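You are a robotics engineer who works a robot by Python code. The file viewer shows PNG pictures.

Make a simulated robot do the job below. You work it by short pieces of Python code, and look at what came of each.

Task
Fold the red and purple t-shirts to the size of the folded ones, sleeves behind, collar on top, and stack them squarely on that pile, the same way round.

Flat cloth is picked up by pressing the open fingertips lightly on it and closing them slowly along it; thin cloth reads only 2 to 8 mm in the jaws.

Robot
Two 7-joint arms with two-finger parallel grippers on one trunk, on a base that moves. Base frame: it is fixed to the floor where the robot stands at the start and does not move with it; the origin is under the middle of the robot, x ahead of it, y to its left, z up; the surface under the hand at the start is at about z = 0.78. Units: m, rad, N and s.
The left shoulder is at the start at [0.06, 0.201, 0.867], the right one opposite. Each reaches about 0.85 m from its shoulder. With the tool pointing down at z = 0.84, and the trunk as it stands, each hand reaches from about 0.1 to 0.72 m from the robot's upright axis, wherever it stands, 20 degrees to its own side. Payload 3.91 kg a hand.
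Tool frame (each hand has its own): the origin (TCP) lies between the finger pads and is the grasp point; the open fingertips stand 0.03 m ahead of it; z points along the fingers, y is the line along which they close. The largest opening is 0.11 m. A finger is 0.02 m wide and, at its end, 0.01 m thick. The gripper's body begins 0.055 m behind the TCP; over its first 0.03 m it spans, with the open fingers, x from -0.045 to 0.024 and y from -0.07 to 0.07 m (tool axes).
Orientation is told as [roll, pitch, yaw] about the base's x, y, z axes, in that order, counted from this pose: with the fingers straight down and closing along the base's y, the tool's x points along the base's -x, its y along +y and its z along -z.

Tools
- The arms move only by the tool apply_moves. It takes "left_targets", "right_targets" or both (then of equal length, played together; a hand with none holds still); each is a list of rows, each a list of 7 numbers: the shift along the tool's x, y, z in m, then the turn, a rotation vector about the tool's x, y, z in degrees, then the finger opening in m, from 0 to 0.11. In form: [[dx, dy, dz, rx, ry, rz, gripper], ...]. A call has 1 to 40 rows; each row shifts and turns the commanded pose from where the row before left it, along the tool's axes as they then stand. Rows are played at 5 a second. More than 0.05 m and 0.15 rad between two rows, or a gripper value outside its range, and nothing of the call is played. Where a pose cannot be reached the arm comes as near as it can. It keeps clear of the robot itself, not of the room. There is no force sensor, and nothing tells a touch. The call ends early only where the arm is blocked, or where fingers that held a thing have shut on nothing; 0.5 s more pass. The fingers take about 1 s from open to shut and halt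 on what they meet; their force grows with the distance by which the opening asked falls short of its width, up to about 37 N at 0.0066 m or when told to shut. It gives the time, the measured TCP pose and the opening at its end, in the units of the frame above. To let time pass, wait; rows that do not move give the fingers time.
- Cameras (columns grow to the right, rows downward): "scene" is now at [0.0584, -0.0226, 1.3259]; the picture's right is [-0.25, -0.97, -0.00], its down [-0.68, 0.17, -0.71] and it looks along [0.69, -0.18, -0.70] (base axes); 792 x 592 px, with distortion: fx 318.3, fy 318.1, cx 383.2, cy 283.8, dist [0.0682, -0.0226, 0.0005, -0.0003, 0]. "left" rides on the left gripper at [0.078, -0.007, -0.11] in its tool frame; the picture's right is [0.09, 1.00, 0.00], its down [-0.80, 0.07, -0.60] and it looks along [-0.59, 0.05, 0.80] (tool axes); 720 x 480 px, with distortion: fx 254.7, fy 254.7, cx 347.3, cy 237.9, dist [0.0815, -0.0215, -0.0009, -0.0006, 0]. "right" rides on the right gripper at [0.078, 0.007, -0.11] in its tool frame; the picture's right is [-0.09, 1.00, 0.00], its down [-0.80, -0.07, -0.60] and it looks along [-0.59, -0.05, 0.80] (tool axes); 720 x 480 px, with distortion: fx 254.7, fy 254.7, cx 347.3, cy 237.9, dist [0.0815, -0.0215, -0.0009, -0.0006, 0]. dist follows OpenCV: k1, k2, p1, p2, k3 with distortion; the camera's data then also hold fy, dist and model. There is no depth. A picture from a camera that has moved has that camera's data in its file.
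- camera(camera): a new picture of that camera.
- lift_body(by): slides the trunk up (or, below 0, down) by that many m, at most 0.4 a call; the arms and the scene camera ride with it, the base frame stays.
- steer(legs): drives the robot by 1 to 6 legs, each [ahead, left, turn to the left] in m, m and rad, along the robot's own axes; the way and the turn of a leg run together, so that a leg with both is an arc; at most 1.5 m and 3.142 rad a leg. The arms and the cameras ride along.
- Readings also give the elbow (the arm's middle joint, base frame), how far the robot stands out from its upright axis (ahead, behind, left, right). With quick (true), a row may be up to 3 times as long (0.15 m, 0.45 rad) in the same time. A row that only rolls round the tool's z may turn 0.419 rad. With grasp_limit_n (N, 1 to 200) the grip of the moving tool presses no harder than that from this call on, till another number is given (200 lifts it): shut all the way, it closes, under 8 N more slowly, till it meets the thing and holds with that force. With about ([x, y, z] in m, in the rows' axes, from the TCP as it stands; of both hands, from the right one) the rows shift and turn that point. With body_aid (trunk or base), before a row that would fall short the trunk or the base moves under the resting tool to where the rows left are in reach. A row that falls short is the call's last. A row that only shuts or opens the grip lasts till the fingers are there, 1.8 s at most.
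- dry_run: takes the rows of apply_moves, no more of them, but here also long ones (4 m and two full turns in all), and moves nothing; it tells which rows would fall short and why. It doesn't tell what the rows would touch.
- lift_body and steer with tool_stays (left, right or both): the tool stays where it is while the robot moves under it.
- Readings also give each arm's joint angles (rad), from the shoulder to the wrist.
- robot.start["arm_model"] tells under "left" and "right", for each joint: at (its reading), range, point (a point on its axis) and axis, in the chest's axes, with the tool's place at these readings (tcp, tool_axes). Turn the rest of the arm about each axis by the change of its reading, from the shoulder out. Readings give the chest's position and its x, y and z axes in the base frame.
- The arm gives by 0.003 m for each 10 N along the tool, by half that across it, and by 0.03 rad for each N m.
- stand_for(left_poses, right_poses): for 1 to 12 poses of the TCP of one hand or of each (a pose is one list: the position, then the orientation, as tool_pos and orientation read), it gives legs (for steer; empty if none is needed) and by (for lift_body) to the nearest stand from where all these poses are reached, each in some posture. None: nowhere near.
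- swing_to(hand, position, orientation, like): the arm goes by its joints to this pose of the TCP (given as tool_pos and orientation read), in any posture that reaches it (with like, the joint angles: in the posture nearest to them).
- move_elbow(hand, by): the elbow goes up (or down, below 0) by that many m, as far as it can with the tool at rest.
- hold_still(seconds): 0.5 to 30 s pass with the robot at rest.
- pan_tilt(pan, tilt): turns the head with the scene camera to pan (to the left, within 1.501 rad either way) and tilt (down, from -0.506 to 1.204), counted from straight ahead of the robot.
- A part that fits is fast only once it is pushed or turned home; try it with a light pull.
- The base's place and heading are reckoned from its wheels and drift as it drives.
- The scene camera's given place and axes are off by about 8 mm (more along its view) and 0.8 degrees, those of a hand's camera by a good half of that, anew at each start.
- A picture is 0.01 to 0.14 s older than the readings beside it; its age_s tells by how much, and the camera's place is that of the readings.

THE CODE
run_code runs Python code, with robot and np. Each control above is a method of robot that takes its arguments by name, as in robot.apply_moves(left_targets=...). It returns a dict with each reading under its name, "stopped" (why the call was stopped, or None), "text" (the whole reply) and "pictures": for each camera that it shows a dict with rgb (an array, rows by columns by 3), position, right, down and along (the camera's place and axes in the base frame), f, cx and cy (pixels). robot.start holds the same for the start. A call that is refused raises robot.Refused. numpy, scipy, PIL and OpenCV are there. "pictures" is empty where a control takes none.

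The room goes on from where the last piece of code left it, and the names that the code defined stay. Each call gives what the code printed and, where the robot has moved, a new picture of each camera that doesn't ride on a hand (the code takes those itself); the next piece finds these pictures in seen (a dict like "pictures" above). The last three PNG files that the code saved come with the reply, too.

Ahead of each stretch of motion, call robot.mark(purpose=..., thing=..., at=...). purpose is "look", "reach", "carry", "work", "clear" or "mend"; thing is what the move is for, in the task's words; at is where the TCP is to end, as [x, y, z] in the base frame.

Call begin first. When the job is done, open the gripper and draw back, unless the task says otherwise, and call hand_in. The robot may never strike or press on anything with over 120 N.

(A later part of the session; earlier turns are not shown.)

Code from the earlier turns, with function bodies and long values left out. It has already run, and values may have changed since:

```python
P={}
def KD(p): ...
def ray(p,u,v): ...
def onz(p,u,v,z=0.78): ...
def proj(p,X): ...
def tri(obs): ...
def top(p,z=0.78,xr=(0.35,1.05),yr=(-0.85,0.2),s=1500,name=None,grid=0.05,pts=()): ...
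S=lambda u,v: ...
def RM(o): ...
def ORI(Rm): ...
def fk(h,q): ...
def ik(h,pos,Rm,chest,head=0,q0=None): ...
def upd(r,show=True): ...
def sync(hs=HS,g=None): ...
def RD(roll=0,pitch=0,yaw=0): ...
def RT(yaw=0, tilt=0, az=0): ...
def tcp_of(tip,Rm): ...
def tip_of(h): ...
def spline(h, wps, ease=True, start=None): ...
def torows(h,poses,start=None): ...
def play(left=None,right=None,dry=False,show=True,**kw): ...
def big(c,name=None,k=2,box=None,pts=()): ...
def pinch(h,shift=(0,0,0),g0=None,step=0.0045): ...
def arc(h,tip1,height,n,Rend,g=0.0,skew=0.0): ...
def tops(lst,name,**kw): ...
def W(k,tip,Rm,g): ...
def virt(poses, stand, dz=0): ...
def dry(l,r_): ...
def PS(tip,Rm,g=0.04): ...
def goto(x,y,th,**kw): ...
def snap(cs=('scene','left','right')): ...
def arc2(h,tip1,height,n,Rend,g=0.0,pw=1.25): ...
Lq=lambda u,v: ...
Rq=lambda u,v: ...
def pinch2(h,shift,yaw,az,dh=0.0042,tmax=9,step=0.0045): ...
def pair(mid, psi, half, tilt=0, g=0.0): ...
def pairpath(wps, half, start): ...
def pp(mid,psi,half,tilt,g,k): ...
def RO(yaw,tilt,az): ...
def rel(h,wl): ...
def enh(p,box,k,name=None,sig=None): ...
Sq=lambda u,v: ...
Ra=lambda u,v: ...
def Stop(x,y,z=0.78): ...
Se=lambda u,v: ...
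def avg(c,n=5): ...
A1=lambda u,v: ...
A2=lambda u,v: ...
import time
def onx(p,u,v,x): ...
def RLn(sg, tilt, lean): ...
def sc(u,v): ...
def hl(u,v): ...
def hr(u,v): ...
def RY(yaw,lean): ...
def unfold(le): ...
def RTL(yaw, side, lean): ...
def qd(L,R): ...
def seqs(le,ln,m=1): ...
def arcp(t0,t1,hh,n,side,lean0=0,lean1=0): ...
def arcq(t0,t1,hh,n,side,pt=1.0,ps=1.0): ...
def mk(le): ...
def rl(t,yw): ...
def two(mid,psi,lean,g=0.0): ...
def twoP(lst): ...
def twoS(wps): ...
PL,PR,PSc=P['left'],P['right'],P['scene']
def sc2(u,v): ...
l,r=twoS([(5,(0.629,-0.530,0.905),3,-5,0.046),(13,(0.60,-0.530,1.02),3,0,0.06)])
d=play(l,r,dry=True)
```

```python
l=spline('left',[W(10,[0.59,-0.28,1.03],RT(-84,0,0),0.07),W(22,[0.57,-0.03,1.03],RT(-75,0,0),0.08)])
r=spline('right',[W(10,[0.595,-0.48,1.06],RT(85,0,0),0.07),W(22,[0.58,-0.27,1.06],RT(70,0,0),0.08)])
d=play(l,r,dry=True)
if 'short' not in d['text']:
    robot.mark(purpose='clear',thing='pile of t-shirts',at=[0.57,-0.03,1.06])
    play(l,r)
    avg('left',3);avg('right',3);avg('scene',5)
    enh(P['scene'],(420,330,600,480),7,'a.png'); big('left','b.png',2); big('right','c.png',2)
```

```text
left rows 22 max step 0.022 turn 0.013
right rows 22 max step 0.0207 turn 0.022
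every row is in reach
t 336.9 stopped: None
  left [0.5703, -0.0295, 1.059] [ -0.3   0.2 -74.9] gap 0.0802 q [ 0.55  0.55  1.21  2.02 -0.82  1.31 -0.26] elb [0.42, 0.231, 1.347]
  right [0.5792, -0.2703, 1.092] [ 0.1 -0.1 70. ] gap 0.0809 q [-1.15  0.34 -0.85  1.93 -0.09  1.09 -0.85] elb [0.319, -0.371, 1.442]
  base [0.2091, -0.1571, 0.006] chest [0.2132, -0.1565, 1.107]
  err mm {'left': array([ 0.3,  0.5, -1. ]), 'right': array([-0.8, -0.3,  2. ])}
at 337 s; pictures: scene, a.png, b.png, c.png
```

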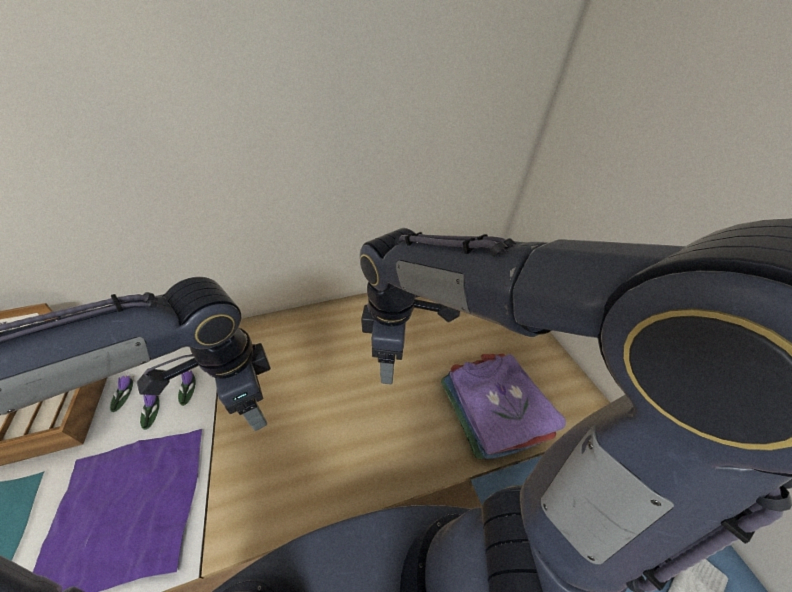

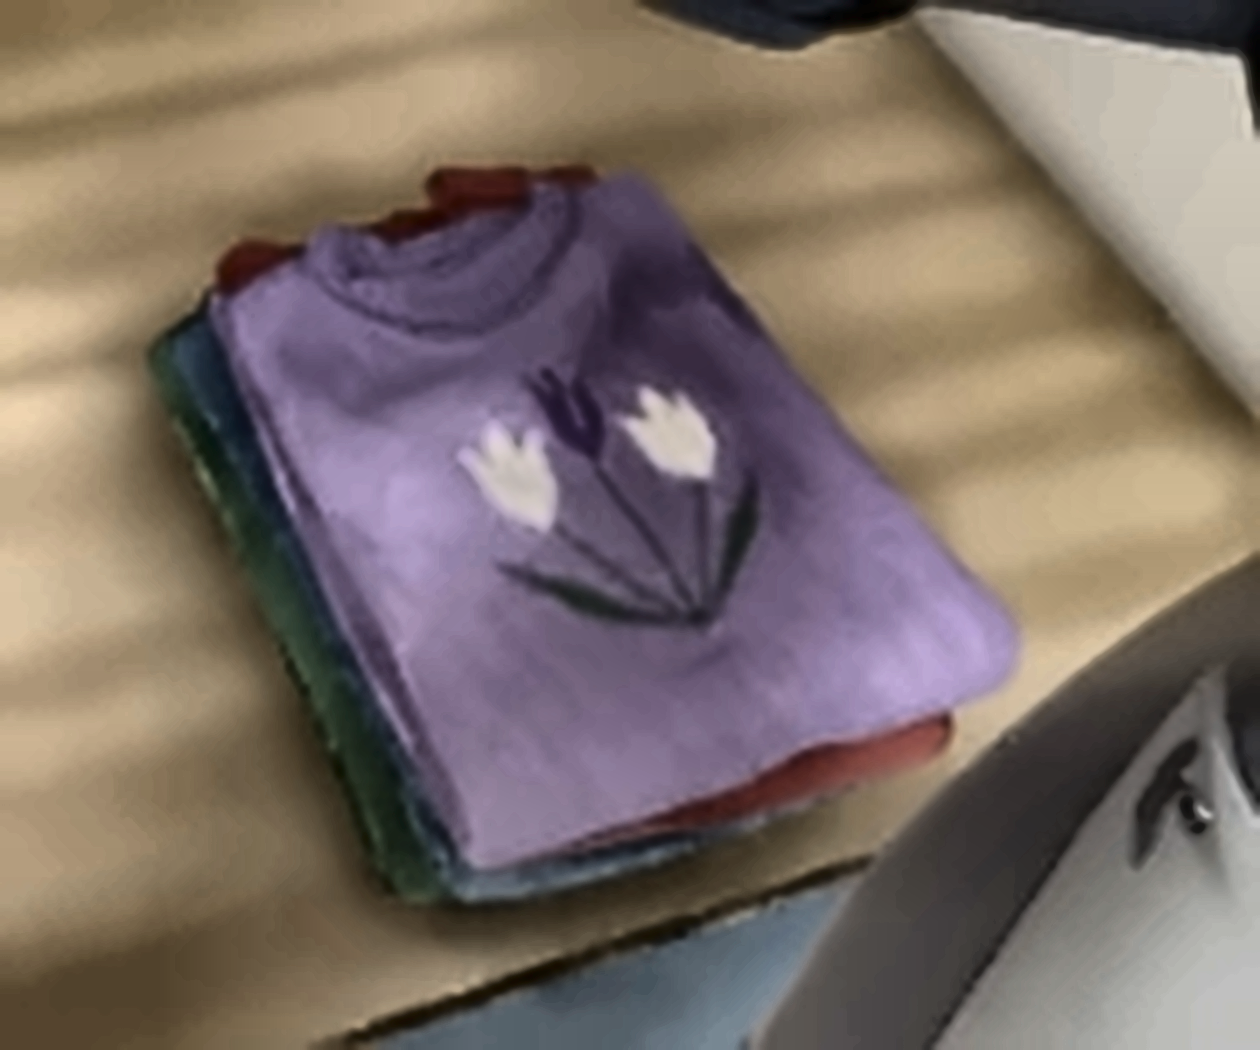

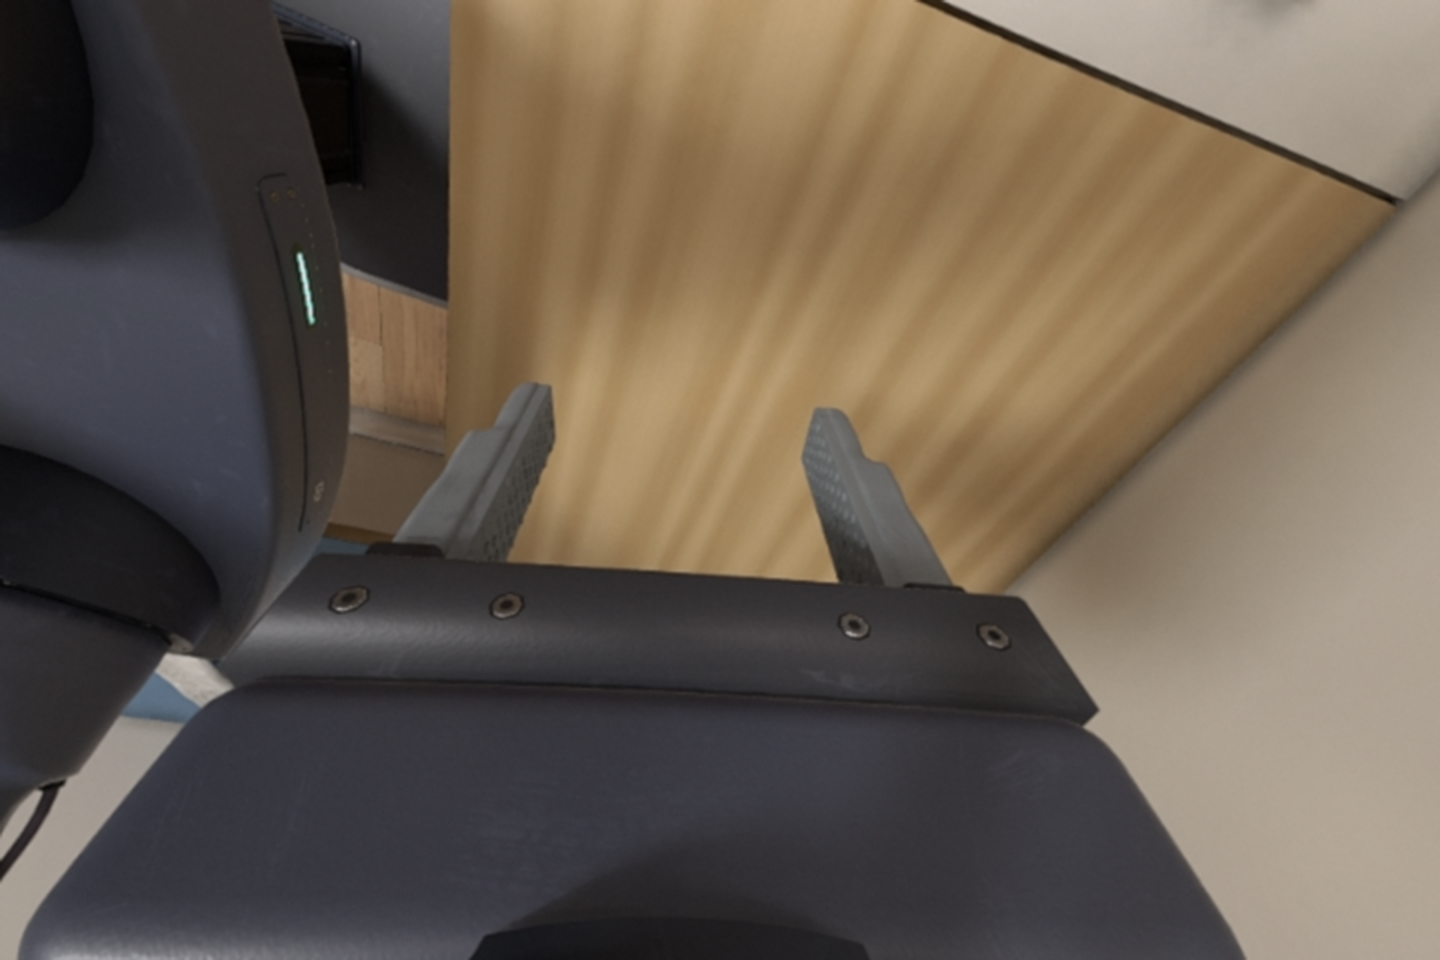

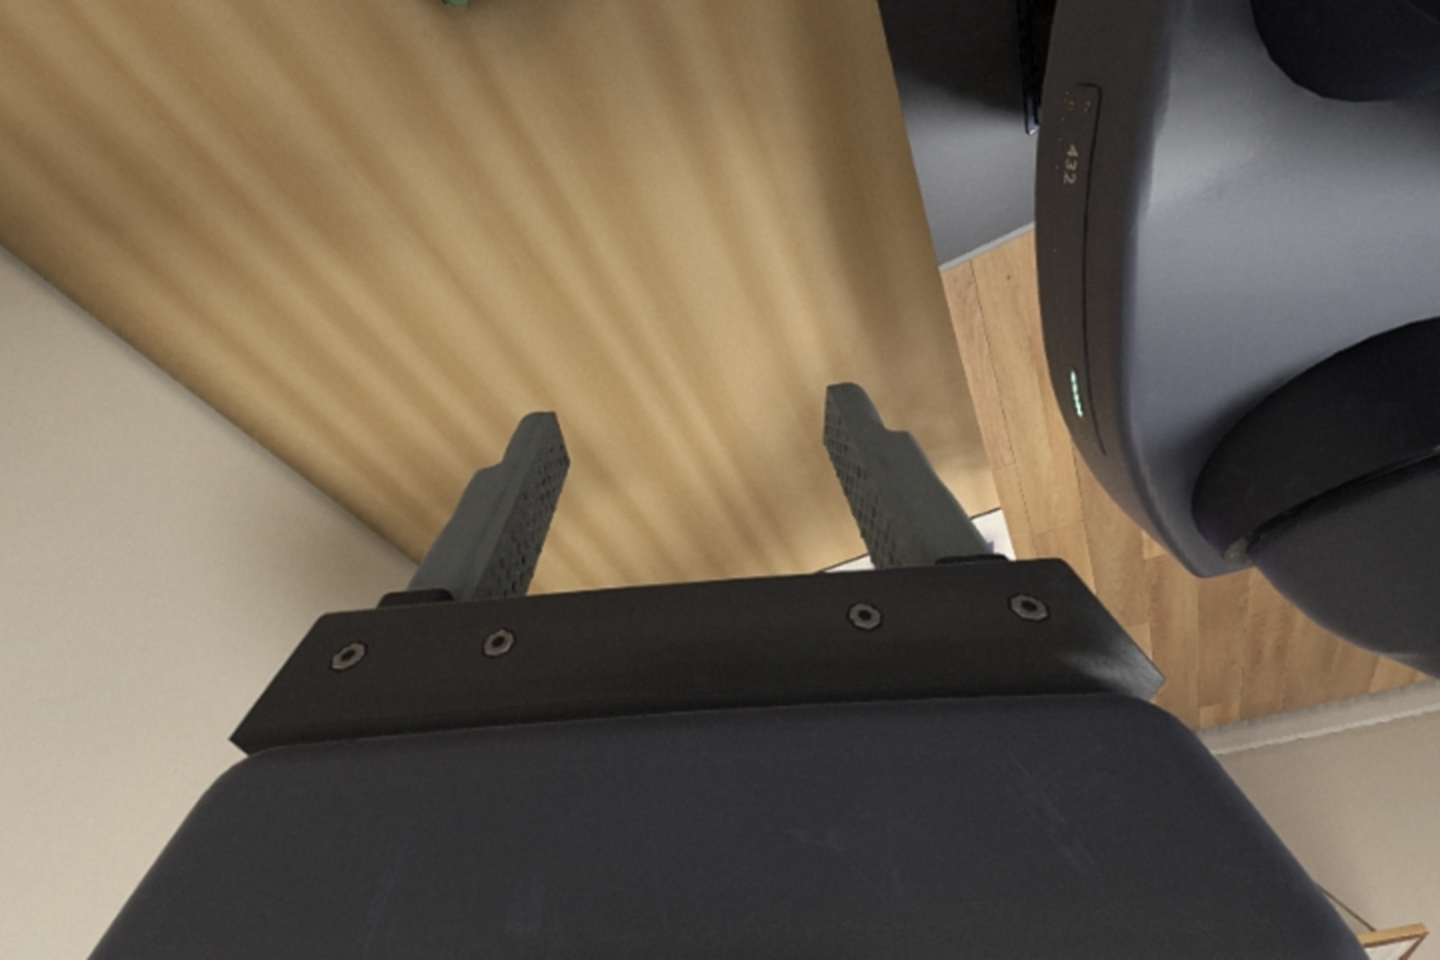

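```python
A=P['scene']['rgb'].astype(float).copy()
time.sleep(3)
avg('scene',5)
B=P['scene']['rgb'].astype(float)
import cv2
ga=cv2.cvtColor(A[345:465,435:575].astype(np.float32),cv2.COLOR_RGB2GRAY); gb=cv2.cvtColor(B[345:465,435:575].astype(np.float32),cv2.COLOR_RGB2GRAY)
print('shift px',cv2.phaseCorrelate(ga,gb))
p0=robot.start['pictures']['scene']
tops([(p0,0.78),(P['scene'],0.78)],'a.png',xr=(0.2,1.0),yr=(-0.85,0.5),s=700,grid=0.1)
tops([(p0,0.816),(P['scene'],0.865)],'b.png',xr=(0.40,0.72),yr=(-0.68,-0.38),s=2600,grid=0.02)
```

```text
shift px ((0.011435949630907771, 0.02558091749773439), 1.0035365685820579)
at 337 s; pictures: a.png, b.png
```

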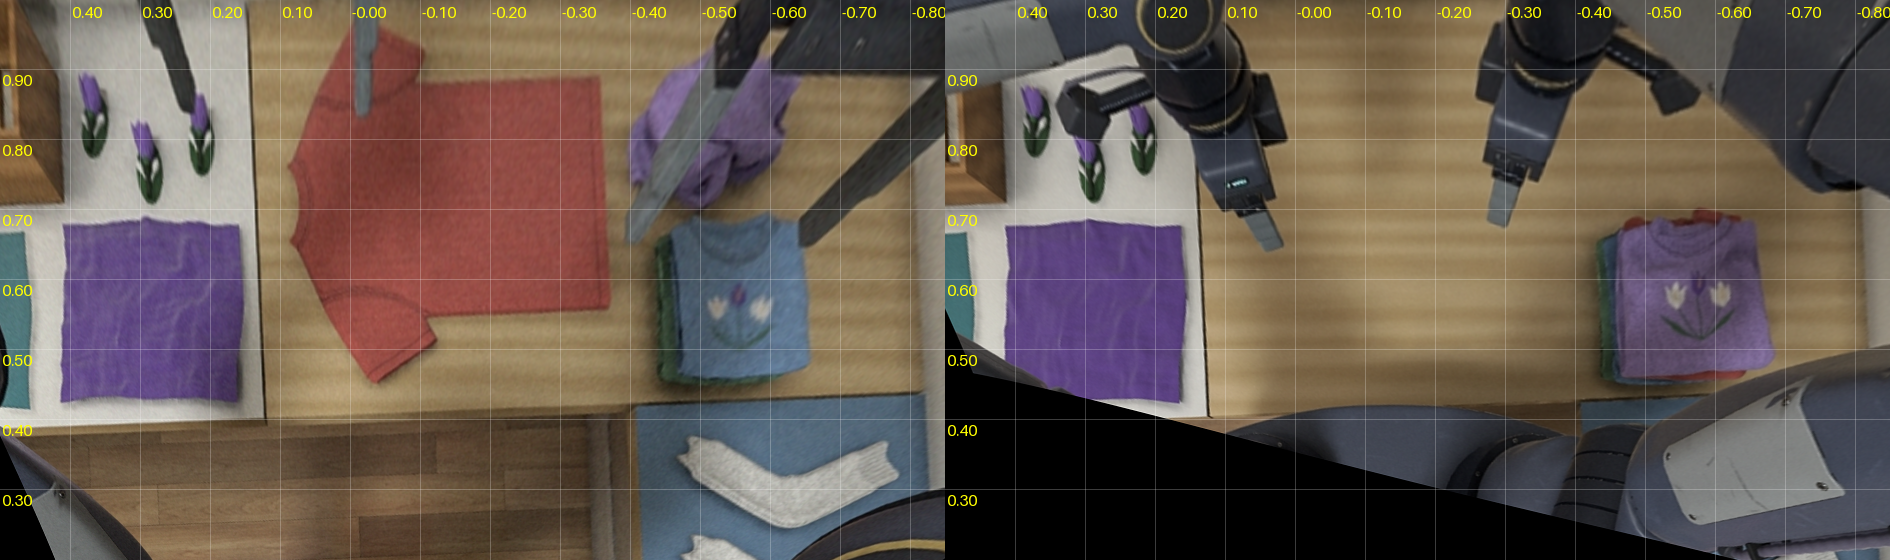

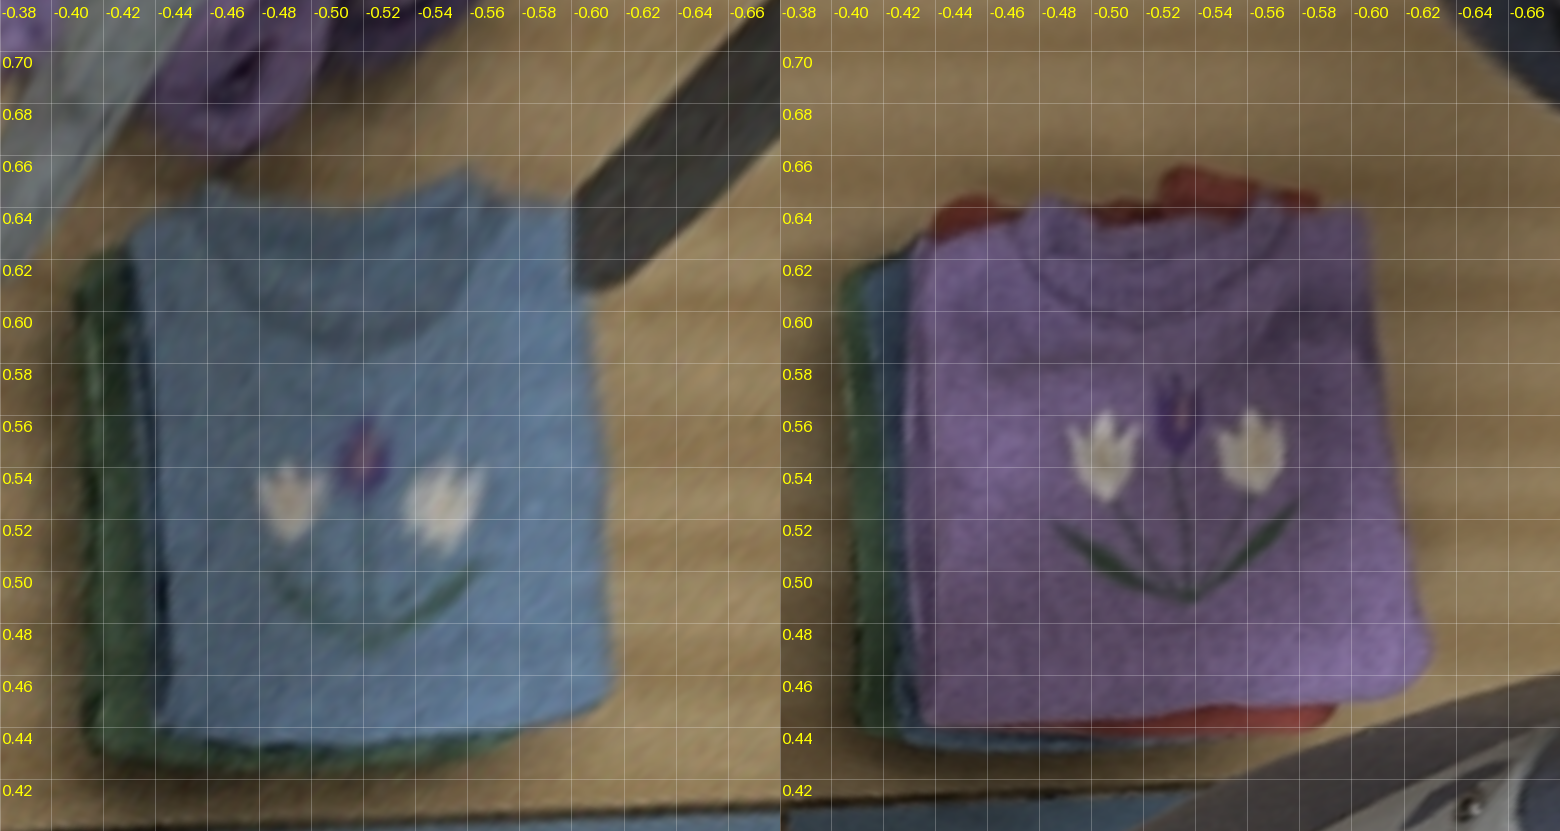

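Request:
hand_in()

```text
Handed in.
```

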